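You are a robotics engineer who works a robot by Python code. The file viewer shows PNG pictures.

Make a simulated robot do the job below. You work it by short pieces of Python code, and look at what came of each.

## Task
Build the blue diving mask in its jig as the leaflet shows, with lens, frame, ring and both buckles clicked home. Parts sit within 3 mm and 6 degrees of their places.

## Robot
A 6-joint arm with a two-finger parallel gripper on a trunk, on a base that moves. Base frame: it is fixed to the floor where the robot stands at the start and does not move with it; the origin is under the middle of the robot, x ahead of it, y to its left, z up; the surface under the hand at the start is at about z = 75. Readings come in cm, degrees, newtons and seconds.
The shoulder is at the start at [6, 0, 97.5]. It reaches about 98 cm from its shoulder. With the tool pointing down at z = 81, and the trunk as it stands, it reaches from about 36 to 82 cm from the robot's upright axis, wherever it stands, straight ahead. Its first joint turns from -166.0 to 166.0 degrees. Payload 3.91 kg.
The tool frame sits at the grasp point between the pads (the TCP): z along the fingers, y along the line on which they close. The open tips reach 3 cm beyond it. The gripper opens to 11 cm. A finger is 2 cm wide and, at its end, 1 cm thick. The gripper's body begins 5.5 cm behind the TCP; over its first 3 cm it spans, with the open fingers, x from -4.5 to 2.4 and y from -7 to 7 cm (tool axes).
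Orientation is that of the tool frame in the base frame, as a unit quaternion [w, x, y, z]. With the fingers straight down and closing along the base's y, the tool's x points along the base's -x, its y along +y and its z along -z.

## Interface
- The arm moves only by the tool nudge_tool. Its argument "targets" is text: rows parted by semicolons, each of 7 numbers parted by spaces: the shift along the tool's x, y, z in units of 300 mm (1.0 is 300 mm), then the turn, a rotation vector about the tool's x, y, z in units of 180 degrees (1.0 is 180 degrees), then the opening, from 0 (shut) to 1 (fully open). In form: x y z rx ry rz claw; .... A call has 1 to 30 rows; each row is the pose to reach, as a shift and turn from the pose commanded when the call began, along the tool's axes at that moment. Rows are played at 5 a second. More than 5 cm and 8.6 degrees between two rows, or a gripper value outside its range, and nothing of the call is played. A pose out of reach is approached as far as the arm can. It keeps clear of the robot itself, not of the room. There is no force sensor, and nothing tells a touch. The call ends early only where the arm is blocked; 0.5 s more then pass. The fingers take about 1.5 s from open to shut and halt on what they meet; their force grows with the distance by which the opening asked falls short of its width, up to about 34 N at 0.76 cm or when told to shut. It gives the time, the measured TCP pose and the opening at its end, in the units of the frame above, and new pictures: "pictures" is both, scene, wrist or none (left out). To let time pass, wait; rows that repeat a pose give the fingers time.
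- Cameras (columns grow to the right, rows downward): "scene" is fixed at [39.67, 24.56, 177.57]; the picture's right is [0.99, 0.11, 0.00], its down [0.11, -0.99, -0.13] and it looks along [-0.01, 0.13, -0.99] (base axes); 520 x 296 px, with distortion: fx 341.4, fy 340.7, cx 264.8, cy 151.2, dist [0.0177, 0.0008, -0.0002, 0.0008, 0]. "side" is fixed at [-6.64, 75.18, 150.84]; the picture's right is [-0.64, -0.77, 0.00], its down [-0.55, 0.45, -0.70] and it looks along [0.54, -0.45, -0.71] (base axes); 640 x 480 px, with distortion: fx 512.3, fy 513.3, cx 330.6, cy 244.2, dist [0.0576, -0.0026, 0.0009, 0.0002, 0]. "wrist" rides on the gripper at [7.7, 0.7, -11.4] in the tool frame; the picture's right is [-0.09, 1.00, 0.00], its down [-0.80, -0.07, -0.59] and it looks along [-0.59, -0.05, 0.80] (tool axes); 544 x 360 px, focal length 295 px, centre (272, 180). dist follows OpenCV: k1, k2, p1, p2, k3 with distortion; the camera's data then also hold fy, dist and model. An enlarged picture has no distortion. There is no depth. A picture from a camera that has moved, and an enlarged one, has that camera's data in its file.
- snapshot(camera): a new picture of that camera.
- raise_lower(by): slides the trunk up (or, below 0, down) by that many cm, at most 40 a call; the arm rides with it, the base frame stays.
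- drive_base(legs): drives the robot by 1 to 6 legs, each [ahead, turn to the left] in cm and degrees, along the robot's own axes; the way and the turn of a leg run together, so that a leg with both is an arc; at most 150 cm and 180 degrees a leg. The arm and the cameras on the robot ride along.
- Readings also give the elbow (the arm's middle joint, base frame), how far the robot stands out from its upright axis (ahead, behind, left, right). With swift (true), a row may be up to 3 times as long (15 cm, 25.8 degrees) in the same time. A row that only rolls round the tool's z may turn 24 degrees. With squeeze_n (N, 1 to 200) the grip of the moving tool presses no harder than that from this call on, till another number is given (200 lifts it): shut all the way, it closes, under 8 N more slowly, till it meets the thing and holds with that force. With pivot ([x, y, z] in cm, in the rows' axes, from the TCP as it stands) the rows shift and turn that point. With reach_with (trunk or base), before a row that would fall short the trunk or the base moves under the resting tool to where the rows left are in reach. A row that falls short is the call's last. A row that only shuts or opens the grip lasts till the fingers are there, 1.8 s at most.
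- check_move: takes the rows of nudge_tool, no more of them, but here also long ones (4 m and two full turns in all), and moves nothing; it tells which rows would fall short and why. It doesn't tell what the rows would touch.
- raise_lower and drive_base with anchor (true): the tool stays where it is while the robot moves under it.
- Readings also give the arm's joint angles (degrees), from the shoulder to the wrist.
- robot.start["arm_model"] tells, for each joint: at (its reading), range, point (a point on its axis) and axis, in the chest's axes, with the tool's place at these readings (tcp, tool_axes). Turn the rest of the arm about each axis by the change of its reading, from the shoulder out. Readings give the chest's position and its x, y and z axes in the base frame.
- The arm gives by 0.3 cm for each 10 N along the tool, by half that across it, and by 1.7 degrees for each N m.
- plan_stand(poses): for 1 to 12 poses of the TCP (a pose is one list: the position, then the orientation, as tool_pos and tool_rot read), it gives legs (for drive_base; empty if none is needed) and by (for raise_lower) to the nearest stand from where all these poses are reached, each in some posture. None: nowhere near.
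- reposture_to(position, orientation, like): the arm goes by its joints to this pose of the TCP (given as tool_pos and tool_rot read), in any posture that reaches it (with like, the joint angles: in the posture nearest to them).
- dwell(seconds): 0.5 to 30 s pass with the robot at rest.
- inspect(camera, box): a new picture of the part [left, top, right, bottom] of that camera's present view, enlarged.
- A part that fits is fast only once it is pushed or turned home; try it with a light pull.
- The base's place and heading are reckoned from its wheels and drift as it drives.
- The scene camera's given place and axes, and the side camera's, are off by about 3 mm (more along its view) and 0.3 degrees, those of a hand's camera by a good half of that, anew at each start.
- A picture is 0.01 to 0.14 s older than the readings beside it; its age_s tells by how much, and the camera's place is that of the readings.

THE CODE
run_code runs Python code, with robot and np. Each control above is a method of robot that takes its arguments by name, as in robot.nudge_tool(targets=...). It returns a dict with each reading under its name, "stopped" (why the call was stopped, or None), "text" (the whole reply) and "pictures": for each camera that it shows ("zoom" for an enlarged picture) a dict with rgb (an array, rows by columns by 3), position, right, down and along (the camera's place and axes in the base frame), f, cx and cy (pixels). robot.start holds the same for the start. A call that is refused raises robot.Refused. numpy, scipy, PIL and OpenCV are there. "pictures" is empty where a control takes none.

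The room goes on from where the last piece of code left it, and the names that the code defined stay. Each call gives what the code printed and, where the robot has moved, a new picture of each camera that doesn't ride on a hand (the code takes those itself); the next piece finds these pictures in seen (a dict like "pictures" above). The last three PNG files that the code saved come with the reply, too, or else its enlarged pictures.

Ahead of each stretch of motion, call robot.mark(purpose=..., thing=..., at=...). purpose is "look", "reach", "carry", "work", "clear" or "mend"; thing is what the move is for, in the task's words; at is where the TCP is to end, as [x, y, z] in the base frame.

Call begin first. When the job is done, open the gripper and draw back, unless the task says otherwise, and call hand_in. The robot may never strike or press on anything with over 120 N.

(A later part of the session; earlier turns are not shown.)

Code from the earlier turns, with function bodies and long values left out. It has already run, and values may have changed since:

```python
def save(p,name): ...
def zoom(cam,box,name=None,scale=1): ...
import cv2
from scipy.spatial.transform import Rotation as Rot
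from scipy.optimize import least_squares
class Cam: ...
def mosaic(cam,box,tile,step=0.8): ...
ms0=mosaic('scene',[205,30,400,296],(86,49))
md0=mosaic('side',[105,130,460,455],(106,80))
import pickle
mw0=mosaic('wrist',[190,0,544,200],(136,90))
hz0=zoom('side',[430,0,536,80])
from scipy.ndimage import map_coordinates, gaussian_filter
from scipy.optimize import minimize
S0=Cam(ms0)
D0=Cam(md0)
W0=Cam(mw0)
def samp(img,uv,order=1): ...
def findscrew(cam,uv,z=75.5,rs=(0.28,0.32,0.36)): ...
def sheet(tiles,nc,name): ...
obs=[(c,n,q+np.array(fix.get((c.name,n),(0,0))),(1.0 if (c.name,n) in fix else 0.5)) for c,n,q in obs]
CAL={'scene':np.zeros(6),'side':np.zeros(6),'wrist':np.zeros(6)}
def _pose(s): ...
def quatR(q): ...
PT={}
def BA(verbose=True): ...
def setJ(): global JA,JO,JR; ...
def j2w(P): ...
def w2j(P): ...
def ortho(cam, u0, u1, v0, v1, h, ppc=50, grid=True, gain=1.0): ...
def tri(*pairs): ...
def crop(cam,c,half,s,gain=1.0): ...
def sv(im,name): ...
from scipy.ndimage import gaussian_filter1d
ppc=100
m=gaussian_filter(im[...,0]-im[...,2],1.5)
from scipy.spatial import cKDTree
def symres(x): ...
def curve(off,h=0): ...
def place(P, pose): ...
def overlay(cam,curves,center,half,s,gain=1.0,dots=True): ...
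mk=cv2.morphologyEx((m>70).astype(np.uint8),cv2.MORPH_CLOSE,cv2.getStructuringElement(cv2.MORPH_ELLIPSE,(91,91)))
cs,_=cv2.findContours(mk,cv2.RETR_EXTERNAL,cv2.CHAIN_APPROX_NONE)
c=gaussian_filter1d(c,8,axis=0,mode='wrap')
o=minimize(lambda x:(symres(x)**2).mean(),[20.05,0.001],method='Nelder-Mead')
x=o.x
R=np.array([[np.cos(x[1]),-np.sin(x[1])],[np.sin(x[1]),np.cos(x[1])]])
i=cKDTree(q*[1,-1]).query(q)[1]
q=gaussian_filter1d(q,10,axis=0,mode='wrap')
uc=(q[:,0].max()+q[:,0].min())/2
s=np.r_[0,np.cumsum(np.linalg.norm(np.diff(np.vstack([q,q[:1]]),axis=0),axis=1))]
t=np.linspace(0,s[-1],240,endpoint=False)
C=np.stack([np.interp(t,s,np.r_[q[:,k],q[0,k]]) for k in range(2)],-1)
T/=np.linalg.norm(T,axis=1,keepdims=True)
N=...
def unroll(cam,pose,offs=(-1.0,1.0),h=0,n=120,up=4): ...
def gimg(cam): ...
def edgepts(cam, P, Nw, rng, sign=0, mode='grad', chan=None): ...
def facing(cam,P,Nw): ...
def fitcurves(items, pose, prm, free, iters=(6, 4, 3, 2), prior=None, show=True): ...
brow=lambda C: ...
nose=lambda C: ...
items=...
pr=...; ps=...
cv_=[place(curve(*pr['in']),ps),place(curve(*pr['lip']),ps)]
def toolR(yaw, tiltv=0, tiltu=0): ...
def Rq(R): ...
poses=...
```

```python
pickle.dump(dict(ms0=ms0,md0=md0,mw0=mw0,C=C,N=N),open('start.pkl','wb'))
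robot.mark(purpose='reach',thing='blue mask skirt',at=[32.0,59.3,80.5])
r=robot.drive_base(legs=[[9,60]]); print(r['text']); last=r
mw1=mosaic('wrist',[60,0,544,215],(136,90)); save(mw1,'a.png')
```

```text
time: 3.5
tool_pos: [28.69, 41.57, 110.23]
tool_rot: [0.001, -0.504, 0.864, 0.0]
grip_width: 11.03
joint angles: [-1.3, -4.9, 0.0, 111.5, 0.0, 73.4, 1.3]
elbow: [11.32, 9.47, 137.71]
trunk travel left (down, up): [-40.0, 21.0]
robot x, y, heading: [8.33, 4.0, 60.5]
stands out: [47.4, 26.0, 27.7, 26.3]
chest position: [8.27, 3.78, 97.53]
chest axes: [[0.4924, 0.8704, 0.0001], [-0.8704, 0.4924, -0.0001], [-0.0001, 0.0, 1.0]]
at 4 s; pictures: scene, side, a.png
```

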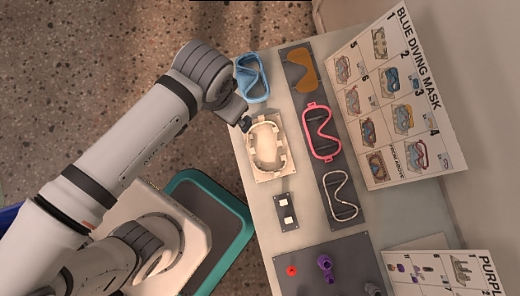

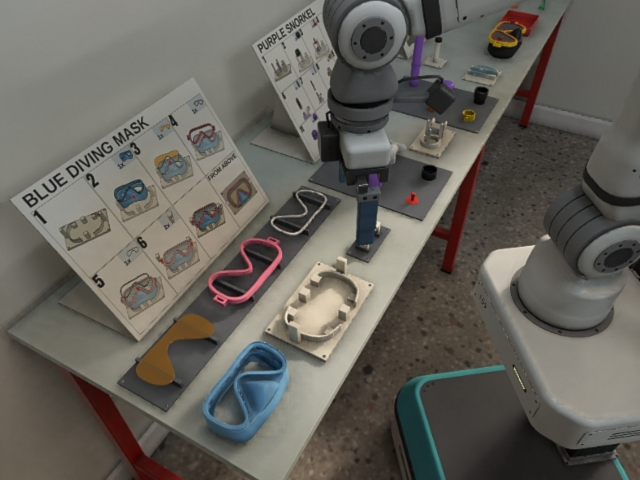

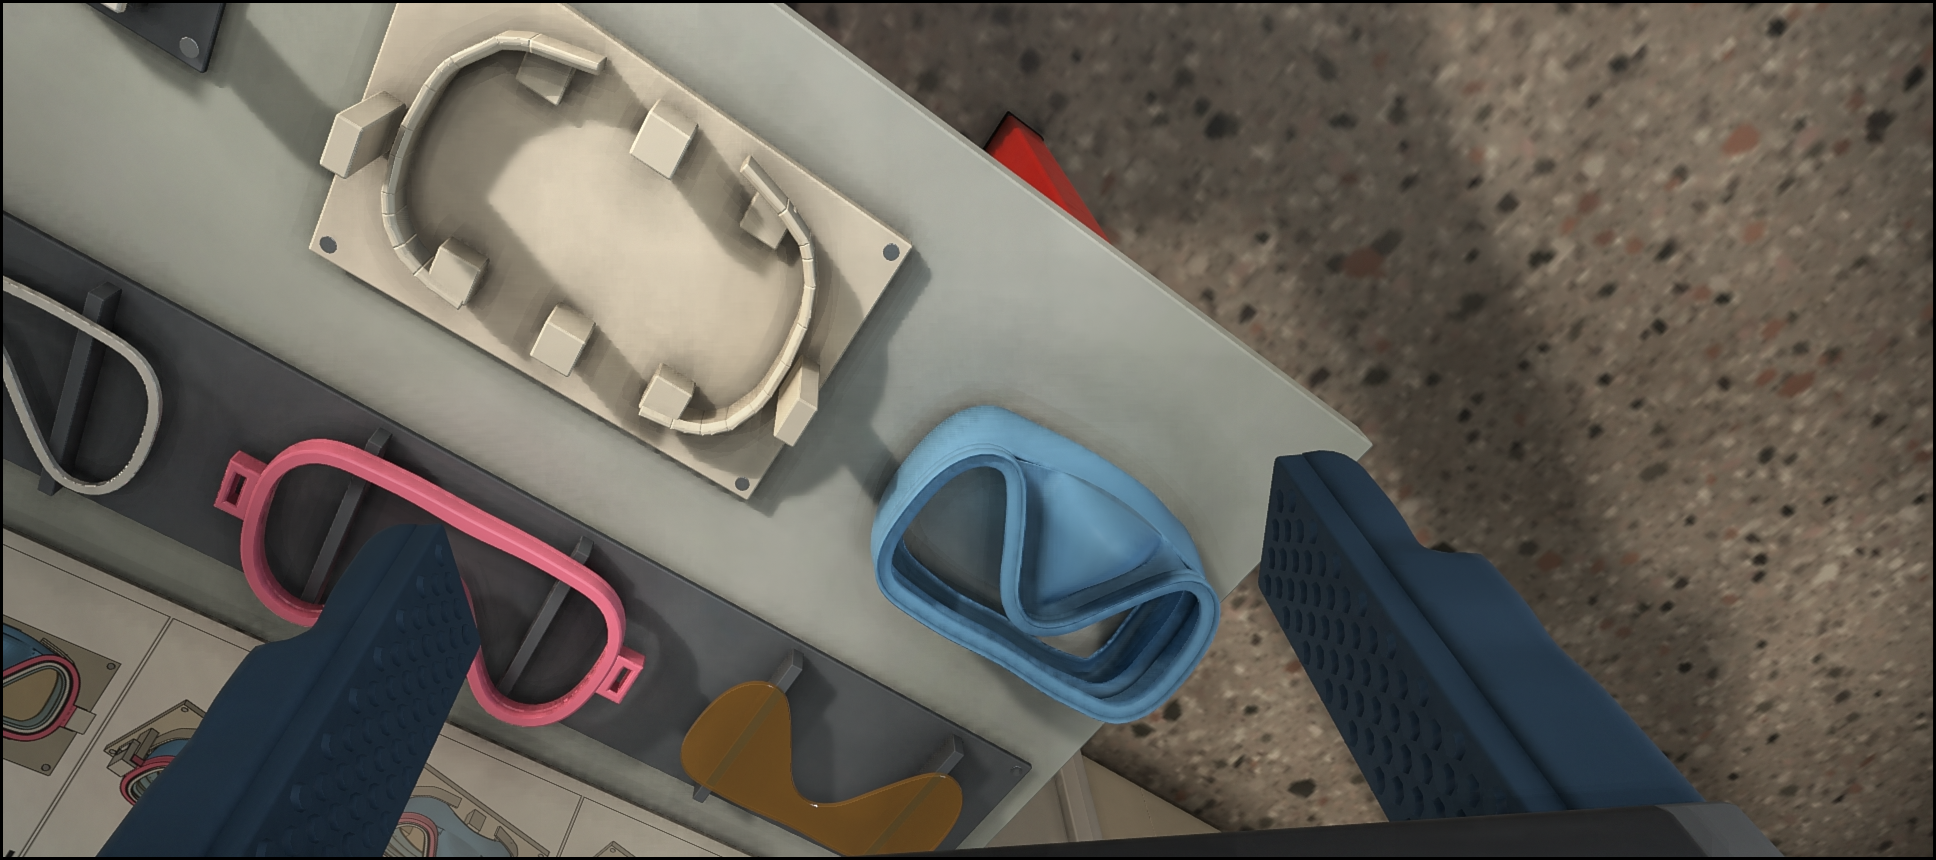

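```python
ODO=np.zeros(3); OC=np.array([35.,35.,0])
def odoR(): return Rot.from_euler('z',ODO[2],degrees=True).as_matrix()
def a2w(p): return (np.asarray(p,float)-OC)@odoR().T+OC+[ODO[0],ODO[1],0]
def w2a(p): return (np.asarray(p,float)-OC-[ODO[0],ODO[1],0])@odoR()+OC
def _pose(s):
    c=CAL[s.name]
    p=s.p+c[:3]@s.R; R=Rot.from_rotvec(np.radians(c[3:])).as_matrix()@s.R
    e=getattr(s,'e',None)
    if e is not None:
        E=Rot.from_rotvec(np.radians(e[3:])).as_matrix()
        p=(p-s.tp)@E.T+s.tp+e[:3]; R=R@E.T
    if getattr(s,'odo',False):
        p=a2w(p); R=R@odoR().T
    return p,R
Cam.pose=_pose
W0.tp=np.array(robot.start['tool_pos']); W0.tR=quatR(robot.start['tool_rot'])
def wcam(d,r):
    c=Cam(d); c.name='wrist'; c.odo=True; c.tp=np.array(r['tool_pos']); c.tR=quatR(r['tool_rot']); c.gw=r['grip_width']; c.e=np.zeros(6); return c
def t2w(c,P): # tool-frame point to world, for the pose of wrist view c
    E=Rot.from_rotvec(np.radians(c.e[3:])).as_matrix()
    p=np.asarray(P,float)@c.tR.T@E.T+c.tp+c.e[:3]
    return a2w(p) if getattr(c,'odo',False) else p
W1=wcam(mw1,last)
print((W1.p-W1.tp)@W1.tR,(W0.p-W0.tp)@W0.tR)
for n in ['J1','J2','J3','B2','R1']: print(n,W1.proj(PT[n]))
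tips=lambda g:np.array([[1,g/2,3],[-1,g/2,3],[1,-g/2,3],[-1,-g/2,3]])
print(W1.proj(t2w(W1,tips(11.03))))
hz1=zoom('side',[315,170,421,250]); hz1['name']='side'; H1=Cam(hz1); H0=Cam(hz0)
def boxpts(g):
    out=[]
    for sg in (1,-1):
        a=np.array([[1,g/2,3],[-1,g/2,3],[-1,g/2+1,3],[1,g/2+1,3],[1,g/2,3],[1,g/2,-3],[1,g/2,3],[-1,g/2,3],[-1,g/2,-3]])*[1,sg,1]; out.append(a)
    return out
def showhand(cam,wc,center,half,s,gain=1.5,extra=[]):
    return overlay(cam,[w2j(t2w(wc,a)) for a in boxpts(wc.gw)]+extra,center,half,s,gain,dots=False)
W0.gw=11.03
sv(showhand(H1,W1,(320,240),(320,240),1.8),'a.png')
sv(showhand(H0,W0,(320,240),(320,240),1.8),'b.png')
sv(np.hstack([showhand(W1,W1,(440,600),(110,130),3),showhand(W1,W1,(1310,540),(110,130),3)]),'c.png')
```

```text
[  7.782   0.539 -11.534] [  7.753   0.487 -11.406]
J1 [868.384 257.071]
J2 [718.051 485.37 ]
J3 [304.643 238.956]
B2 [166.25  37.85]
R1 [989.725 775.743]
[[1269.779  456.3  ]
 [1252.175  588.608]
 [ 447.747  521.743]
 [ 486.905  645.237]]
at 4 s; pictures: a.png, b.png, c.png
```

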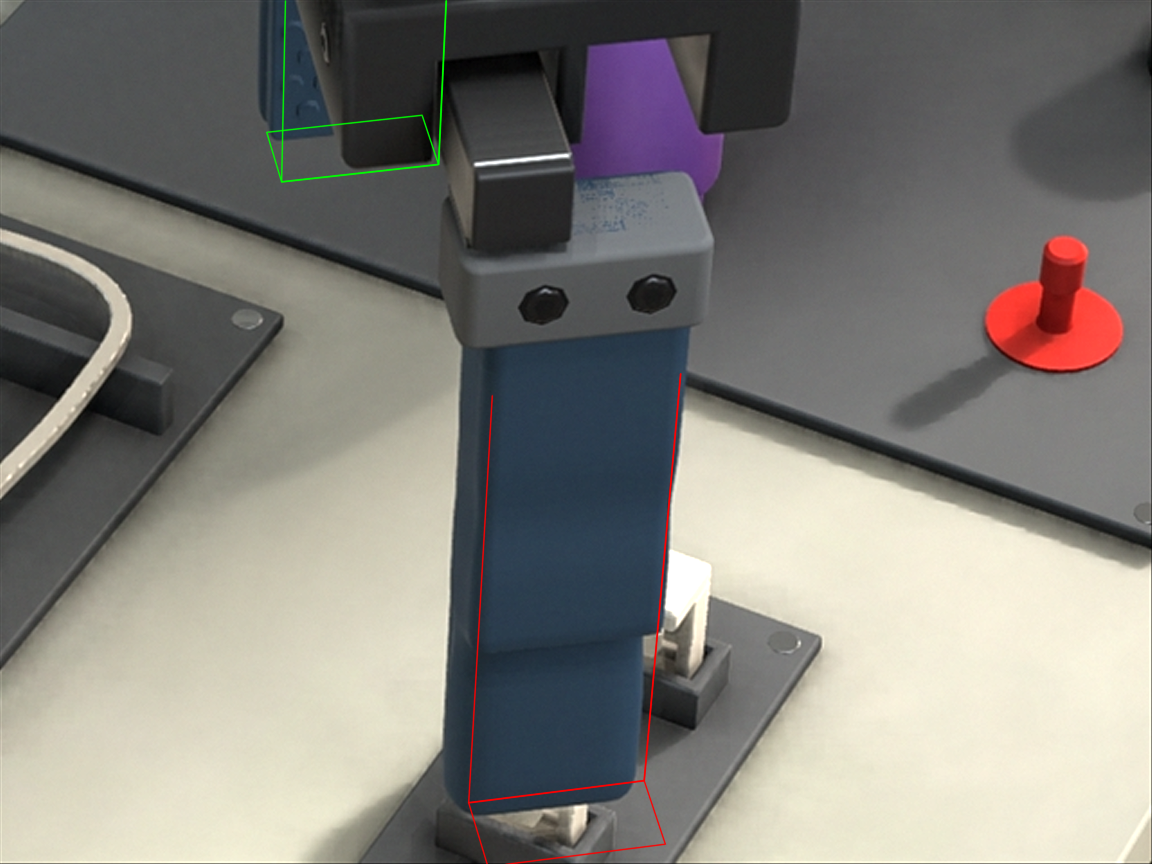

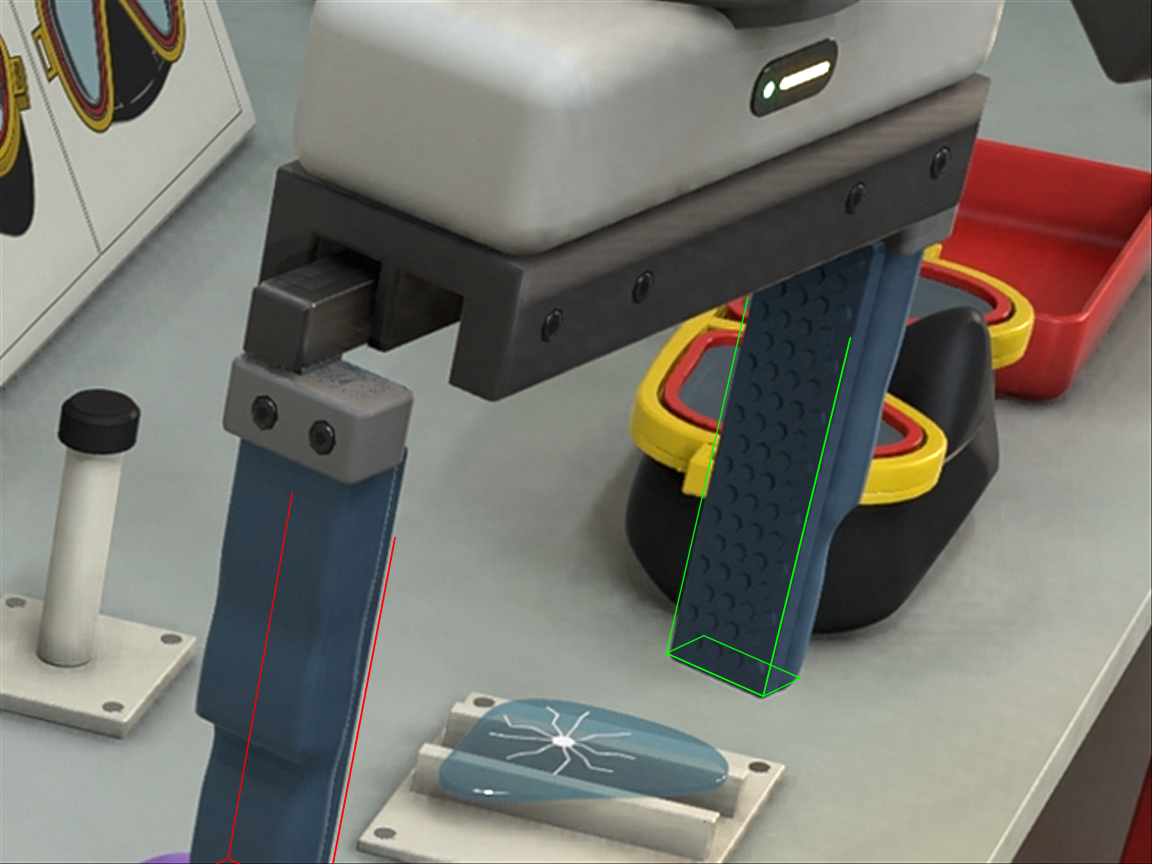

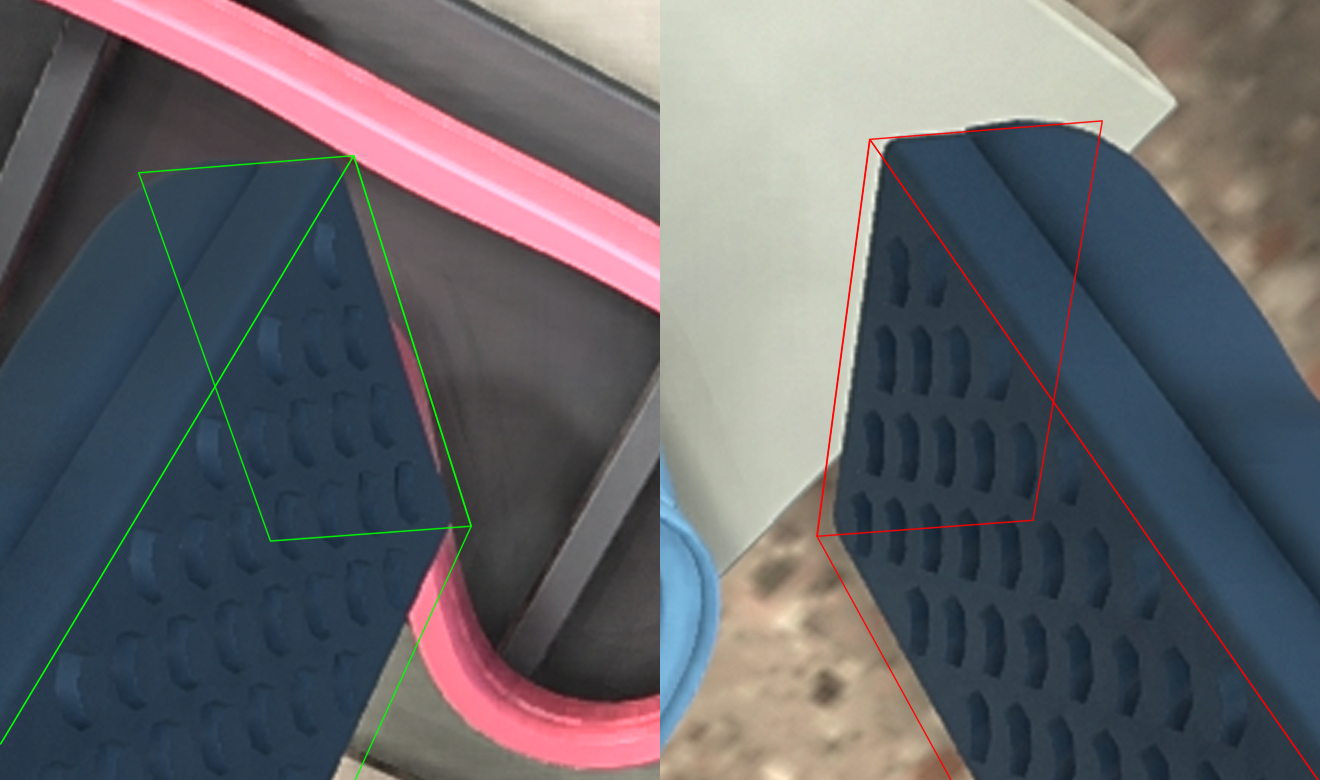

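```python
TP={}   # points fixed in the tool frame
tobs=[] # (cam, wrist view, name, finger side (+1,-1,0), uv, sigma)
def BA(verbose=1):
    global ODO
    names=sorted({o[1] for o in obs}); tn=sorted(TP)
    wc=list({id(c):c for c in [o[0] for o in obs if o[0].name=='wrist']+[o[1] for o in tobs]}.values())
    x0=np.concatenate([CAL['scene'],CAL['side'],CAL['wrist'],ODO]+[PT[n] for n in names]+[TP[n][0] for n in tn]+[c.e for c in wc])
    def setx(x):
        CAL['scene'],CAL['side'],CAL['wrist']=x[:6].copy(),x[6:12].copy(),x[12:18].copy(); ODO[:]=x[18:21]
        b=21
        for n in names: PT[n]=x[b:b+3].copy(); b+=3
        for n in tn: TP[n][0]=x[b:b+3].copy(); b+=3
        for c in wc: c.e=x[b:b+6].copy(); b+=6
    def tres(o):
        cam,w,n,sd,q,s=o
        return cam.proj(t2w(w,TP[n][0]+[0,sd*w.gw/2,0]))-q
    grp={}
    for c,n,q,s in obs: grp.setdefault(id(c),[c,[],[],[]]); g=grp[id(c)]; g[1].append(n); g[2].append(q); g[3].append(s)
    def res(x):
        setx(x)
        r=[x[:6]/[.3,.3,.5,.3,.3,.3],x[6:12]/[.3,.3,.5,.3,.3,.3],x[12:18]/[.17,.17,.25,.18,.18,.18],x[18:21]/2]
        for c in wc: r.append(c.e/ESD)
        for c,ns,qs,ss in grp.values(): r.append(((c.proj(np.array([PT[n] for n in ns]))-np.array(qs))/np.array(ss)[:,None]).ravel())
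        for o in tobs: r.append(tres(o)/o[5])
        for n in tn: r.append((TP[n][0]-TP[n][1])/TP[n][2])
        for g in 'JBRS':
            zs=np.array([PT[n][2] for n in names if n[0]==g and len(n)==2]); r.append((zs-zs.mean())/0.01)
        return np.concatenate(r)
    o=least_squares(res,x0,loss='soft_l1',f_scale=2,x_scale='jac',max_nfev=30); setx(o.x)
    cov=np.linalg.inv(o.jac.T@o.jac); sd=np.sqrt(np.diag(cov)); setJ()
    if verbose:
        for i,k_ in enumerate(CAL): print(k_,CAL[k_],'sd',sd[6*i:6*i+6])
        print('ODO',ODO,sd[18:21],'JO',JO,JA,'arm JO',w2a(JO),'len',np.linalg.norm(PT['R2']-PT['R3']))
        for c,ns,qs,ss in grp.values():
            if c.name=='wrist' or verbose>1: print(c.name,getattr(c,'e',''),{n:np.round(c.proj(PT[n])-q,1).tolist() for n,q in zip(ns,qs)})
        for n in tn: print(n,TP[n][0],[np.round(tres(o),1).tolist() for o in tobs if o[2]==n])
ESD=np.array([.04,.04,.04,.08,.08,.08])
def addscrews(cam,dd,s=0.7,name=None):
    tiles=[]
    for n,uv in dd.items():
        if uv is None: uv=cam.proj(PT[n])
        q,r_,sc=findscrew(cam,uv,PT[n][2]); obs.append((cam,n,q,s))
        M=np.array([[3,0,75-3*q[0]],[0,3,75-3*q[1]]]); t=cv2.warpAffine(cam.rgb,M,(150,150),flags=cv2.INTER_CUBIC); cv2.drawMarker(t,(75,75),(255,0,0),cv2.MARKER_CROSS,8,1); cv2.putText(t,n+' %.2f'%r_,(2,12),0,0.4,(255,255,0)); tiles.append(t)
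    if name: sheet(tiles,min(6,len(tiles)),name)
addscrews(W1,dict(J1=(890,252),J2=(741,483),J3=(327,244),B2=(189,47),R1=(1017,769)),name='a.png')
BA()
sv(showhand(H1,W1,(320,240),(320,240),1.8),'b.png')
```

```text
scene [ 0.206  0.032  0.237 -0.04  -0.103 -0.191] sd [0.256 0.226 0.292 0.117 0.163 0.134]
side [ 0.079 -0.047 -0.317 -0.015 -0.022  0.025] sd [0.226 0.223 0.369 0.077 0.109 0.111]
wrist [ 0.004 -0.038 -0.04  -0.081  0.014  0.077] sd [0.158 0.15  0.215 0.12  0.116 0.12 ]
ODO [ 0.611 -0.401 -1.049] [0.206 0.219 0.139] JO [39.252 39.374 75.552] 21.606447106961028 arm JO [38.553 39.84  75.552] len 57.05582822642651
wrist [-0.002  0.001  0.002 -0.013  0.014  0.012] {'B1': [0.1, -0.2], 'B4': [0.0, 0.0], 'B3': [-0.0, -0.3], 'J3': [-0.1, -0.1], 'S1': [0.1, 0.3], 'S2': [-0.2, 0.0], 'S4': [-0.2, -0.2]}
wrist [ 0.    -0.    -0.002  0.001  0.003 -0.002] {'J1': [-0.1, -0.0], 'J2': [-0.1, 0.2], 'J3': [0.1, 0.1], 'B2': [0.1, -0.2], 'R1': [0.1, -0.1]}
at 4 s; pictures: a.png, b.png
```

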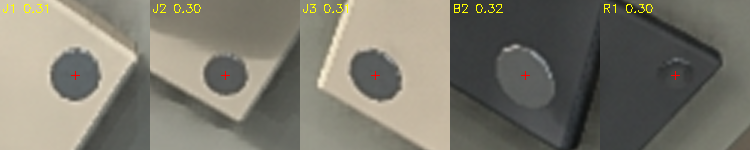

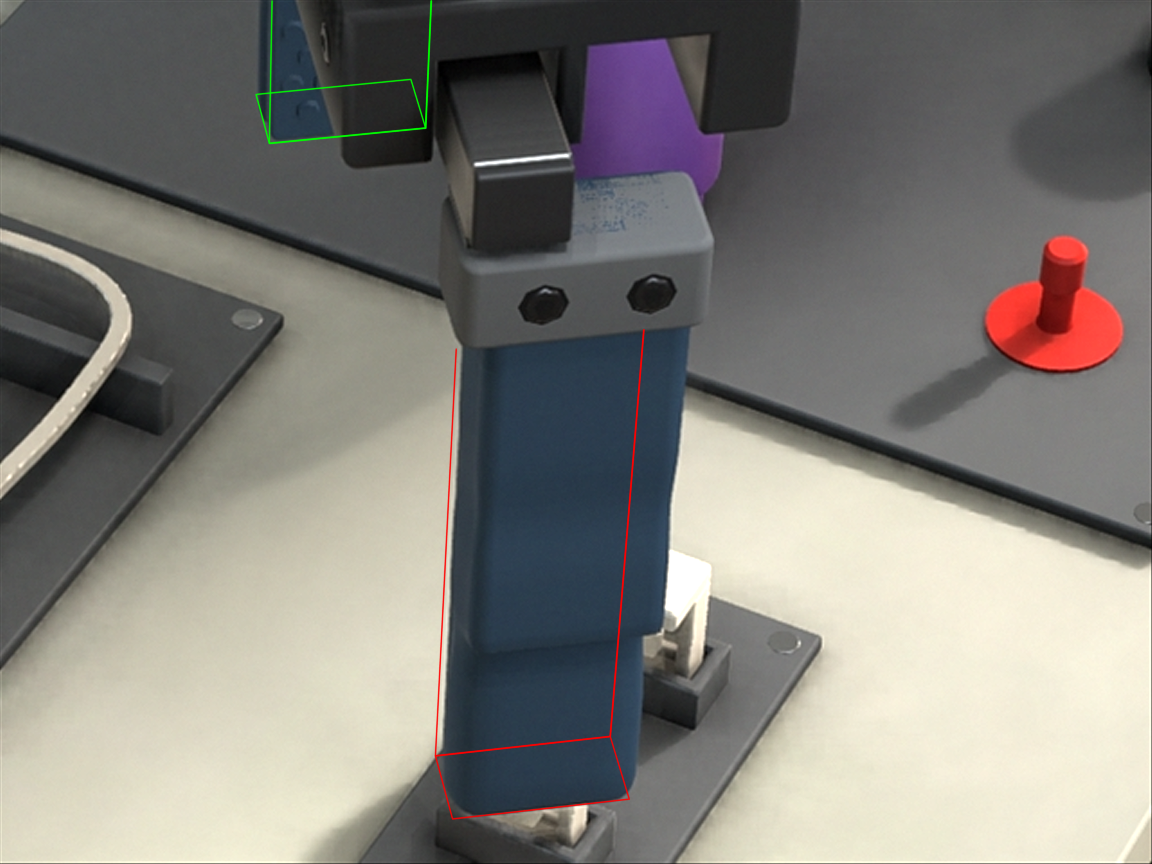

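```python
from scipy.spatial.transform import Slerp
CMD=dict(p=np.array(last['tool_pos'],float),R=quatR(last['tool_rot']),g=1.0)
LOG=[]
def K(pj,R,g=None,step=4.5,blend=0): # key pose; pj = TCP in jig frame, R world
    return dict(p=w2a(j2w(pj)),R=odoR().T@R,g=g,step=step,blend=blend)
def plan(keys,acc=1.2,angstep=8.2,endstep=0.25):
    pts=[dict(p=CMD['p'],R=CMD['R'],g=CMD['g'],blend=0)]+keys
    for i in range(1,len(pts)):
        if pts[i]['g'] is None: pts[i]['g']=pts[i-1]['g']
    n=len(pts)-1; M=200
    Ps=np.array([k['p'] for k in pts]); G=np.array([k['g'] for k in pts]); sl=Slerp(np.arange(n+1),Rot.from_matrix([k['R'] for k in pts]))
    t=np.linspace(0,n,n*M+1)
    P=np.stack([np.interp(t,np.arange(n+1),Ps[:,k]) for k in range(3)],-1)
    L=np.linalg.norm(np.diff(Ps,axis=0),axis=1)
    for i in range(1,n):
        b=pts[i]['blend']
        if b>0 and L[i-1]>1e-6 and L[i]>1e-6:
            a0=min(b/L[i-1],.5 if i>1 else .9); a1=min(b/L[i],.5 if i<n-1 else .9)
            A=Ps[i]+(Ps[i-1]-Ps[i])*a0; B=Ps[i]+(Ps[i+1]-Ps[i])*a1
            m_=(t>=i-a0)&(t<=i+a1); s=np.where(t[m_]<i,.5*(t[m_]-i+a0)/a0,.5+.5*(t[m_]-i)/a1)[:,None]
            P[m_]=(1-s)**2*A+2*s*(1-s)*Ps[i]+s**2*B
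    Rs=sl(t); ds=np.linalg.norm(np.diff(P,axis=0),axis=1); da=np.degrees((Rs[:-1].inv()*Rs[1:]).magnitude())
    d=np.maximum(np.maximum(ds,da*4.5/angstep),1e-7)
    st=np.array([pts[min(int(x)+1,n)]['step'] for x in t[:-1]])
    v=np.minimum(4.5,st*d/np.maximum(ds,1e-9))
    v[0]=min(v[0],0.5); v[-1]=min(v[-1],endstep)
    for i in range(1,len(v)): v[i]=min(v[i],np.sqrt(v[i-1]**2+2*acc*d[i]))
    for i in range(len(v)-2,-1,-1): v[i]=min(v[i],np.sqrt(v[i+1]**2+2*acc*d[i]))
    T_=np.r_[0,np.cumsum(d/v)]; nr=max(1,int(np.ceil(T_[-1]-1e-6)))
    tt=np.interp(np.linspace(0,T_[-1],nr+1)[1:],T_,t); tt[-1]=n
    return [(np.array([np.interp(x,t,P[:,k]) for k in range(3)]),sl(x).as_matrix(),float(np.interp(x,np.arange(n+1),G))) for x in tt]
def rowtxt(rows):
    out=[]
    for p,R,g in rows:
        s=CMD['R'].T@(p-CMD['p'])/30; w=Rot.from_matrix(CMD['R'].T@R).as_rotvec()/np.pi
        out.append(' '.join('%.6f'%a for a in list(s)+list(w)+[min(1,max(0,g))]))
    return '; '.join(out)
def report(r):
    p=np.array(r['tool_pos']); R=quatR(r['tool_rot'])
    print('t',r['time'],'stopped',r['stopped'],'grip',r['grip_width'],'TCP jig',w2j(a2w(p)),'meas-cmd (jig axes)',(p-CMD['p'])@odoR().T@JR,'rot',np.degrees(Rot.from_matrix(R@CMD['R'].T).as_rotvec())@JR,'J',r['joint angles'],'trunk',r['trunk travel left (down, up)'])
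def play(rows,**kw):
    global last
    for i in range(0,len(rows),30):
        ch=rows[i:i+30]
        r=robot.nudge_tool(targets=rowtxt(ch),**kw); last=r
        CMD['p'],CMD['R'],CMD['g']=ch[-1][0].copy(),ch[-1][1].copy(),ch[-1][2]
        LOG.append((CMD['p'].copy(),CMD['R'].copy(),r)); report(r)
        if r['stopped'] or 'short' in r['text']: print(r['text']); return r
    return r
def check(rows):
    print(len(rows),'rows;',robot.check_move(targets=rowtxt(rows[:30]))['text'])
def tcpj(): return w2j(a2w(CMD['p']))
ps=np.array([1.065,21.203,4.296,0,-6.07,0.09])
Rsk=toolR(0.09,tiltv=-6.07)
pre=place(np.array([-0.655,0,0.7+5.0]),ps)
rows=plan([K(pre+[-0.6,0,6],Rsk,blend=6),K(pre,Rsk,step=2.5)])
check(rows)
robot.mark(purpose='reach',thing='blue mask skirt',at=[float(a) for a in w2a(j2w(place(np.array([-0.655,0,0.7]),ps)))])
r=play(rows)
mw2=mosaic('wrist',[60,0,484,215],(136,90)); save(mw2,'a.png'); W2=wcam(mw2,last); print((W2.p-W2.tp)@W2.tR)
```

```text
12 rows; every row is in reach
t 6.3 stopped None grip 11.03 TCP jig [-0.063 21.146  9.988] meas-cmd (jig axes) [ 0.126 -0.056  0.093] rot [-0.119  0.059 -0.132] J [-10.6, 31.1, 0.0, 104.7, -7.2, 40.4, -36.3] trunk [-40.0, 21.0]
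[  7.707   0.59  -11.508]
at 6 s; pictures: scene, side, a.png
```

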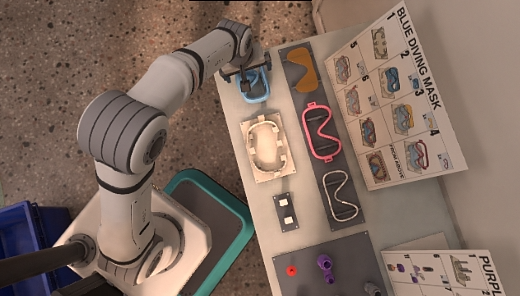

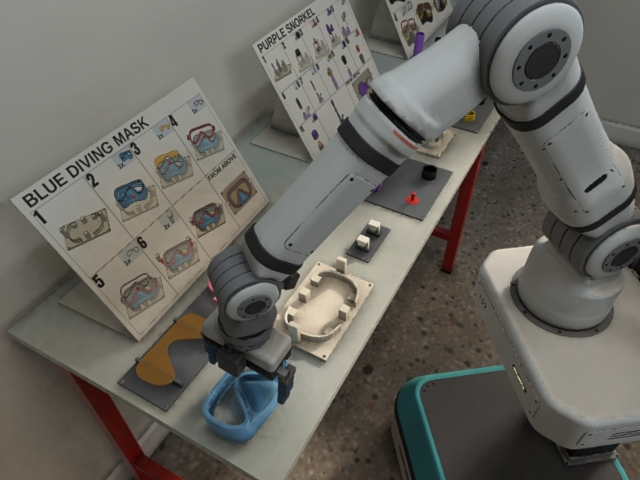

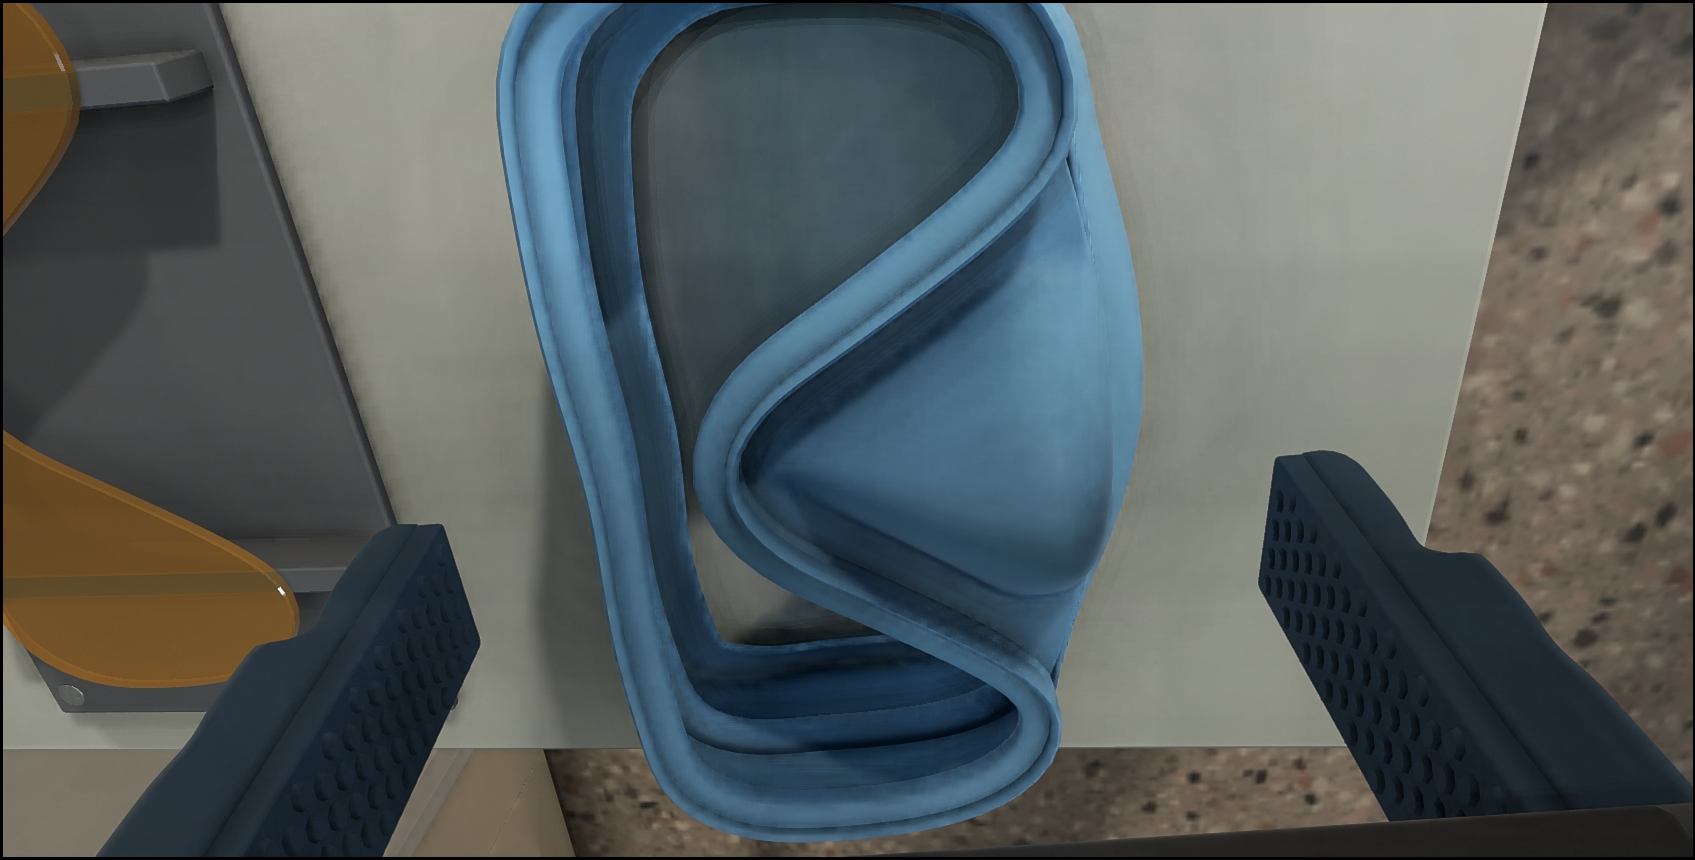

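```python
md2=mosaic('side',[195,320,305,445],(106,80)); D2=Cam(md2)
addscrews(W2,dict(R2=(70,694)),s=1.0)
prof=np.array([[4.07,0,-1],[4.07,0,-2],[4.07,0,-2.5],[-4.55,0,-.53],[-5.36,0,-2.04]])
cv_=[place(curve(*pr['in']),ps),place(curve(*pr['lip']),ps),place(prof,ps)]
sv(overlay(W2,cv_,(830,430),(450,430),1.3,1.3),'a.png')
sv(showhand(D2,W2,np.array(D2.rgb.shape[1::-1])/2,np.array(D2.rgb.shape[1::-1])/2,1.6),'b.png')
items=[(W2,'lip',lambda C,f:((C[:,1]>3)&(C[:,0]>-3)&~nose(C)),dict(chan=(1,0,-1),sc=2)),
       (W2,'in',lambda C,f:(f>0.15),dict(sign=1,sc=2))]
print(ps); ps2,pr2=fitcurves(items,ps,pr,[0,1,2,5],iters=(8,5,4,3,2))
ps2,pr2=fitcurves(items,ps2,pr,[0,1,2,3,4,5,('lip',0),('lip',1),('in',0)],iters=(3,2))
```

```text
[ 1.065 21.203  4.296  0.    -6.07   0.09 ]
pose [ 1.004 21.164  4.565  0.    -6.07  -0.325] {'lip': [0.313, 0.149], 'in': [-0.427, 0.0]} n [54, 30] med 0.12 sd [0.01  0.009 0.011 0.119]
pose [ 1.003 21.053  4.695  0.371 -5.637 -0.083] {'lip': [0.292, 0.115], 'in': [-0.44, 0.0]} n [54, 31] med 0.04 sd [0.015 0.019 0.032 0.272 0.145 0.076 0.016 0.033 0.013]
at 6 s; pictures: a.png, b.png
```

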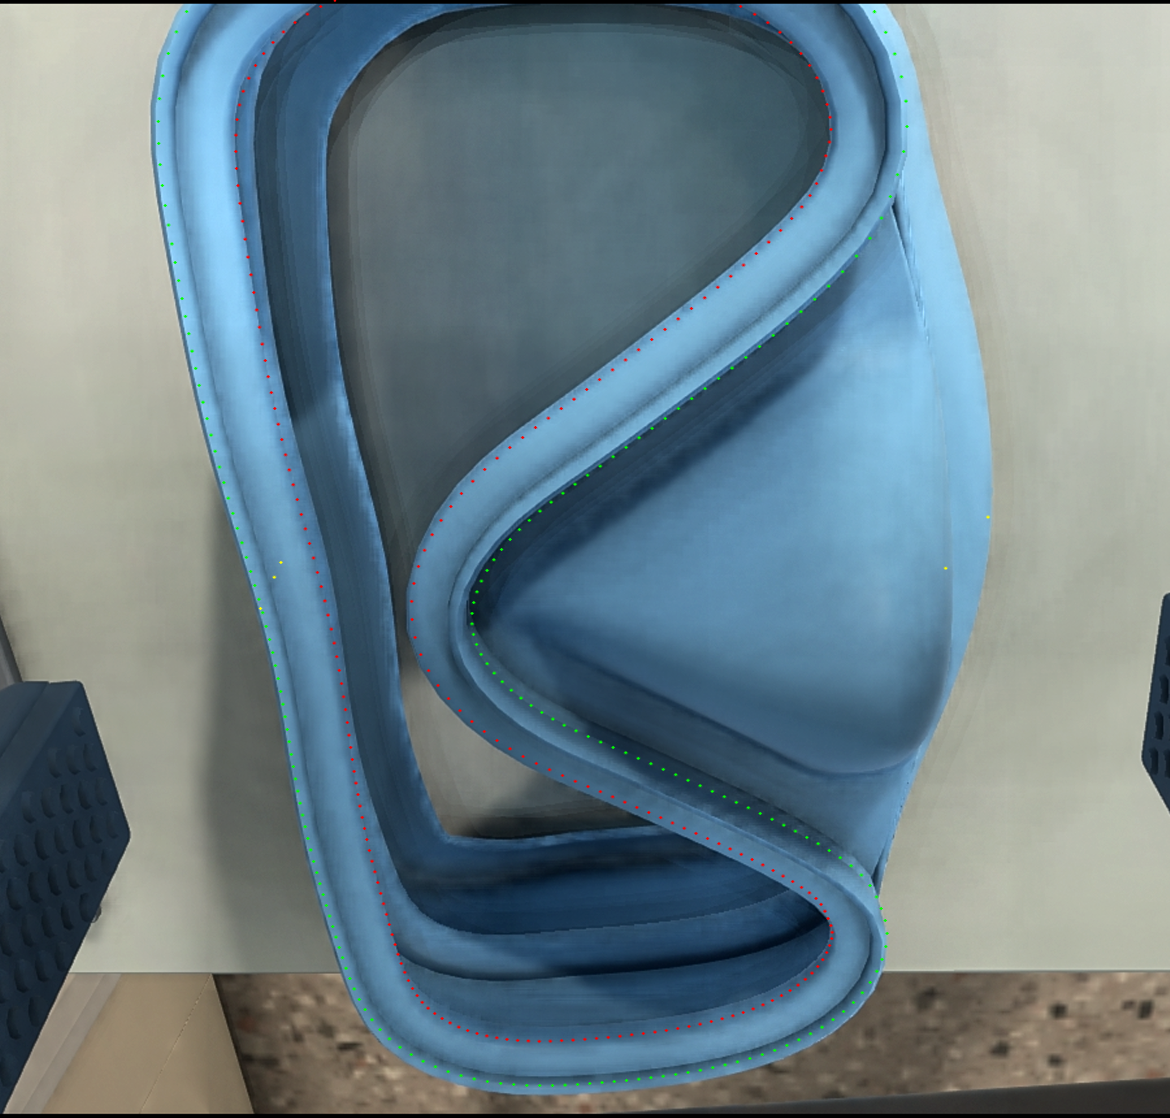

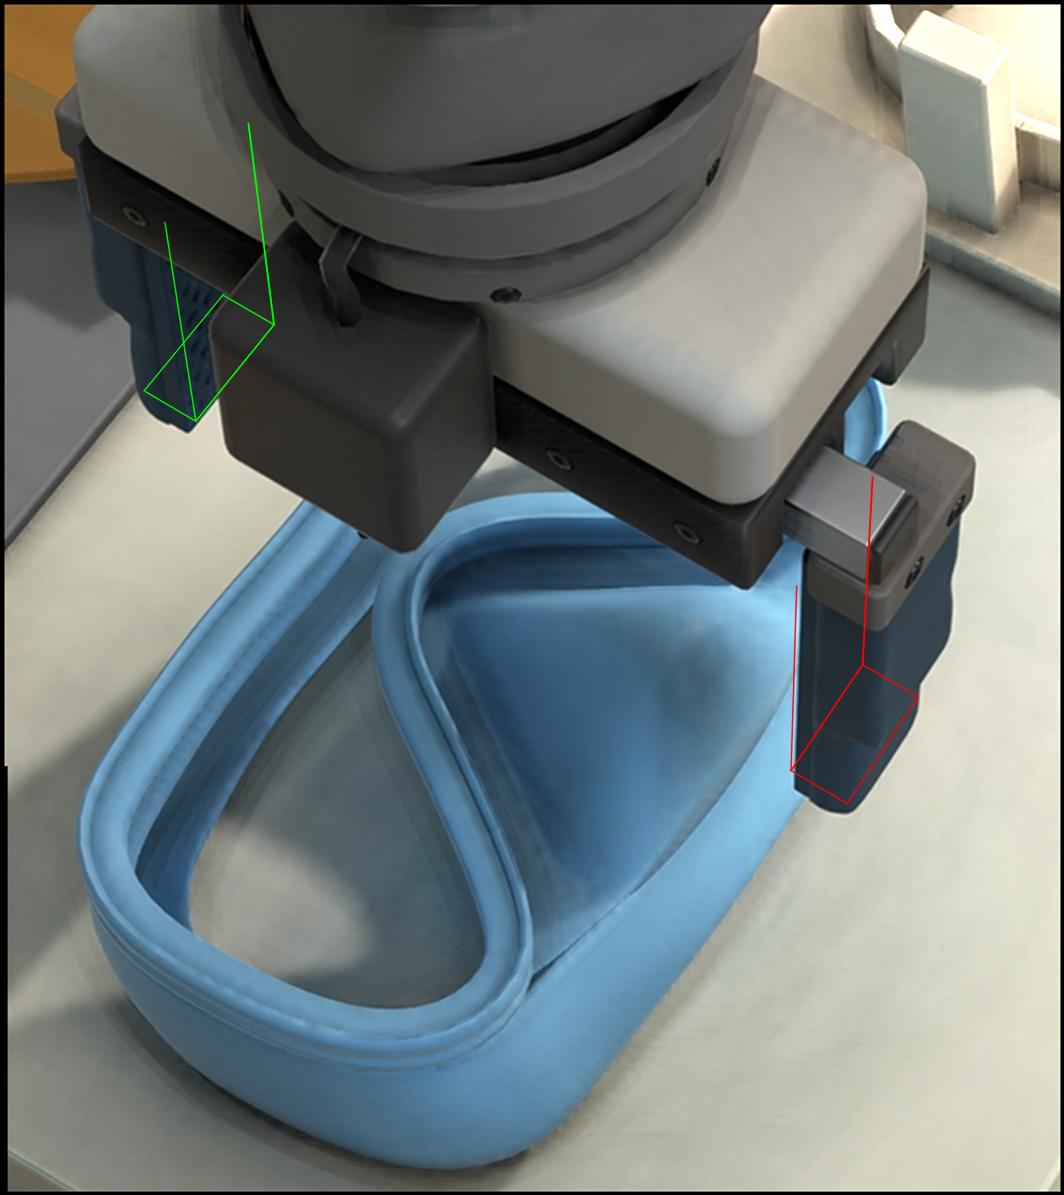

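```python
def tipdef(n,x,sd): TP[n]=[np.array([x*0.97,sd*0.04,2.97]),np.array([x*0.97,sd*0.04,2.97]),np.array([.02,.03,.02])]
tipdef('Tp+',1,1); tipdef('Tm+',-1,1); tipdef('Tp-',1,-1); tipdef('Tm-',-1,-1)
TP['FA']=[np.array([-.55,1.7,-4.8]),np.array([-.55,1.7,-4.8]),np.array([1,1,1.])]
TP['FB']=[np.array([.55,1.7,-4.8]),np.array([.55,1.7,-4.8]),np.array([1,1,1.])]
for w in (W1,W2):
    tobs+=[(w,w,'Tp+',1,np.array([1276,457.5]),2),(w,w,'Tm+',1,np.array([1258.5,583]),2),(w,w,'Tp-',-1,np.array([444,525.]),2),(w,w,'Tm-',-1,np.array([481,642.]),2)]
tobs+=[(H0,W0,'Tm-',-1,np.array([670,655])/1.8,1.2),(H0,W0,'Tp-',-1,np.array([763,697])/1.8,1.2),(H0,W0,'FA',1,np.array([264,412])/1.8,.7),(H0,W0,'FB',1,np.array([322,437])/1.8,.7),
 (H1,W1,'Tm-',-1,np.array([273,139])/1.8,1.5),(H1,W1,'FA',1,np.array([543,304])/1.8,.7),(H1,W1,'FB',1,np.array([652,293])/1.8,.7),
 (D2,W2,'Tm+',1,np.array([794,787])/1.6,1.2),(D2,W2,'Tm-',-1,np.array([188,432])/1.6,1.2),(D2,W2,'FA',1,np.array([914,572])/1.6,1),(D2,W2,'FB',1,np.array([957,506])/1.6,1)]
# look at candidate fixed points
cands={'rail':[11.65,15.5,0.6],'slitA':[-2.7,17,3.3],'slitB':[-2.7,25.5,3.3]}
t=[]
for n,p in cands.items():
    for cam,s in ((S0,8),(D0,4),(W1,6),(W2,2.5)):
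        c=np.round(cam.proj(j2w(p))); im,M=crop(cam,c,(160/s,160/s),s,1.6); cv2.putText(im,'%s %d,%d x%g'%(n,c[0],c[1],s),(2,12),0,0.45,(255,255,0)); t.append(im)
sheet(t,4,'a.png')
BA()
```

```text
scene [ 0.267  0.133  0.58   0.013 -0.082 -0.255] sd [0.251 0.201 0.135 0.107 0.146 0.105]
side [ 0.089 -0.229  0.292 -0.074 -0.107 -0.009] sd [0.172 0.114 0.167 0.056 0.084 0.081]
wrist [-0.014 -0.05  -0.017 -0.039  0.031 -0.004] sd [0.032 0.03  0.04  0.08  0.081 0.084]
ODO [ 0.724 -0.651 -1.025] [0.104 0.107 0.113] JO [39.303 39.127 75.876] 21.552183836974493 arm JO [38.494 39.841 75.876] len 56.65537193571659
wrist [-0.007  0.005  0.004 -0.003  0.004  0.031] {'B1': [0.1, -0.1], 'B4': [0.1, 0.1], 'B3': [-0.0, -0.3], 'J3': [-0.1, -0.1], 'S1': [0.2, 0.3], 'S2': [-0.2, -0.0], 'S4': [-0.3, -0.0]}
wrist [ 0.019 -0.     0.019  0.014  0.002  0.007] {'J1': [-0.0, 0.3], 'J2': [-0.0, 0.2], 'J3': [0.0, 0.2], 'B2': [-0.1, -0.1], 'R1': [0.1, -0.4]}
wrist [-0.019  0.    -0.021 -0.003 -0.025 -0.032] {'R2': [-0.2, -0.3]}
FA [-0.558  1.607 -4.884] [[-0.2, -0.1], [-0.1, 0.3], [-0.1, -1.1]]
FB [ 0.554  1.609 -4.89 ] [[0.1, -0.1], [0.3, -0.1], [-0.3, 0.8]]
Tm+ [-0.96   0.051  2.978] [[-0.0, 3.2], [-0.1, -0.6], [-0.1, -0.3]]
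Tm- [-0.964 -0.053  2.97 ] [[2.0, 3.3], [-1.2, -2.2], [-0.0, 0.5], [-1.1, -0.4], [0.5, -0.2]]
Tp+ [0.963 0.047 2.966] [[-0.3, 1.5], [-0.1, -3.1]]
Tp- [ 0.958 -0.04   2.965] [[1.7, 1.7], [-1.7, -4.6], [0.2, 0.1]]
at 6 s; pictures: a.png
```

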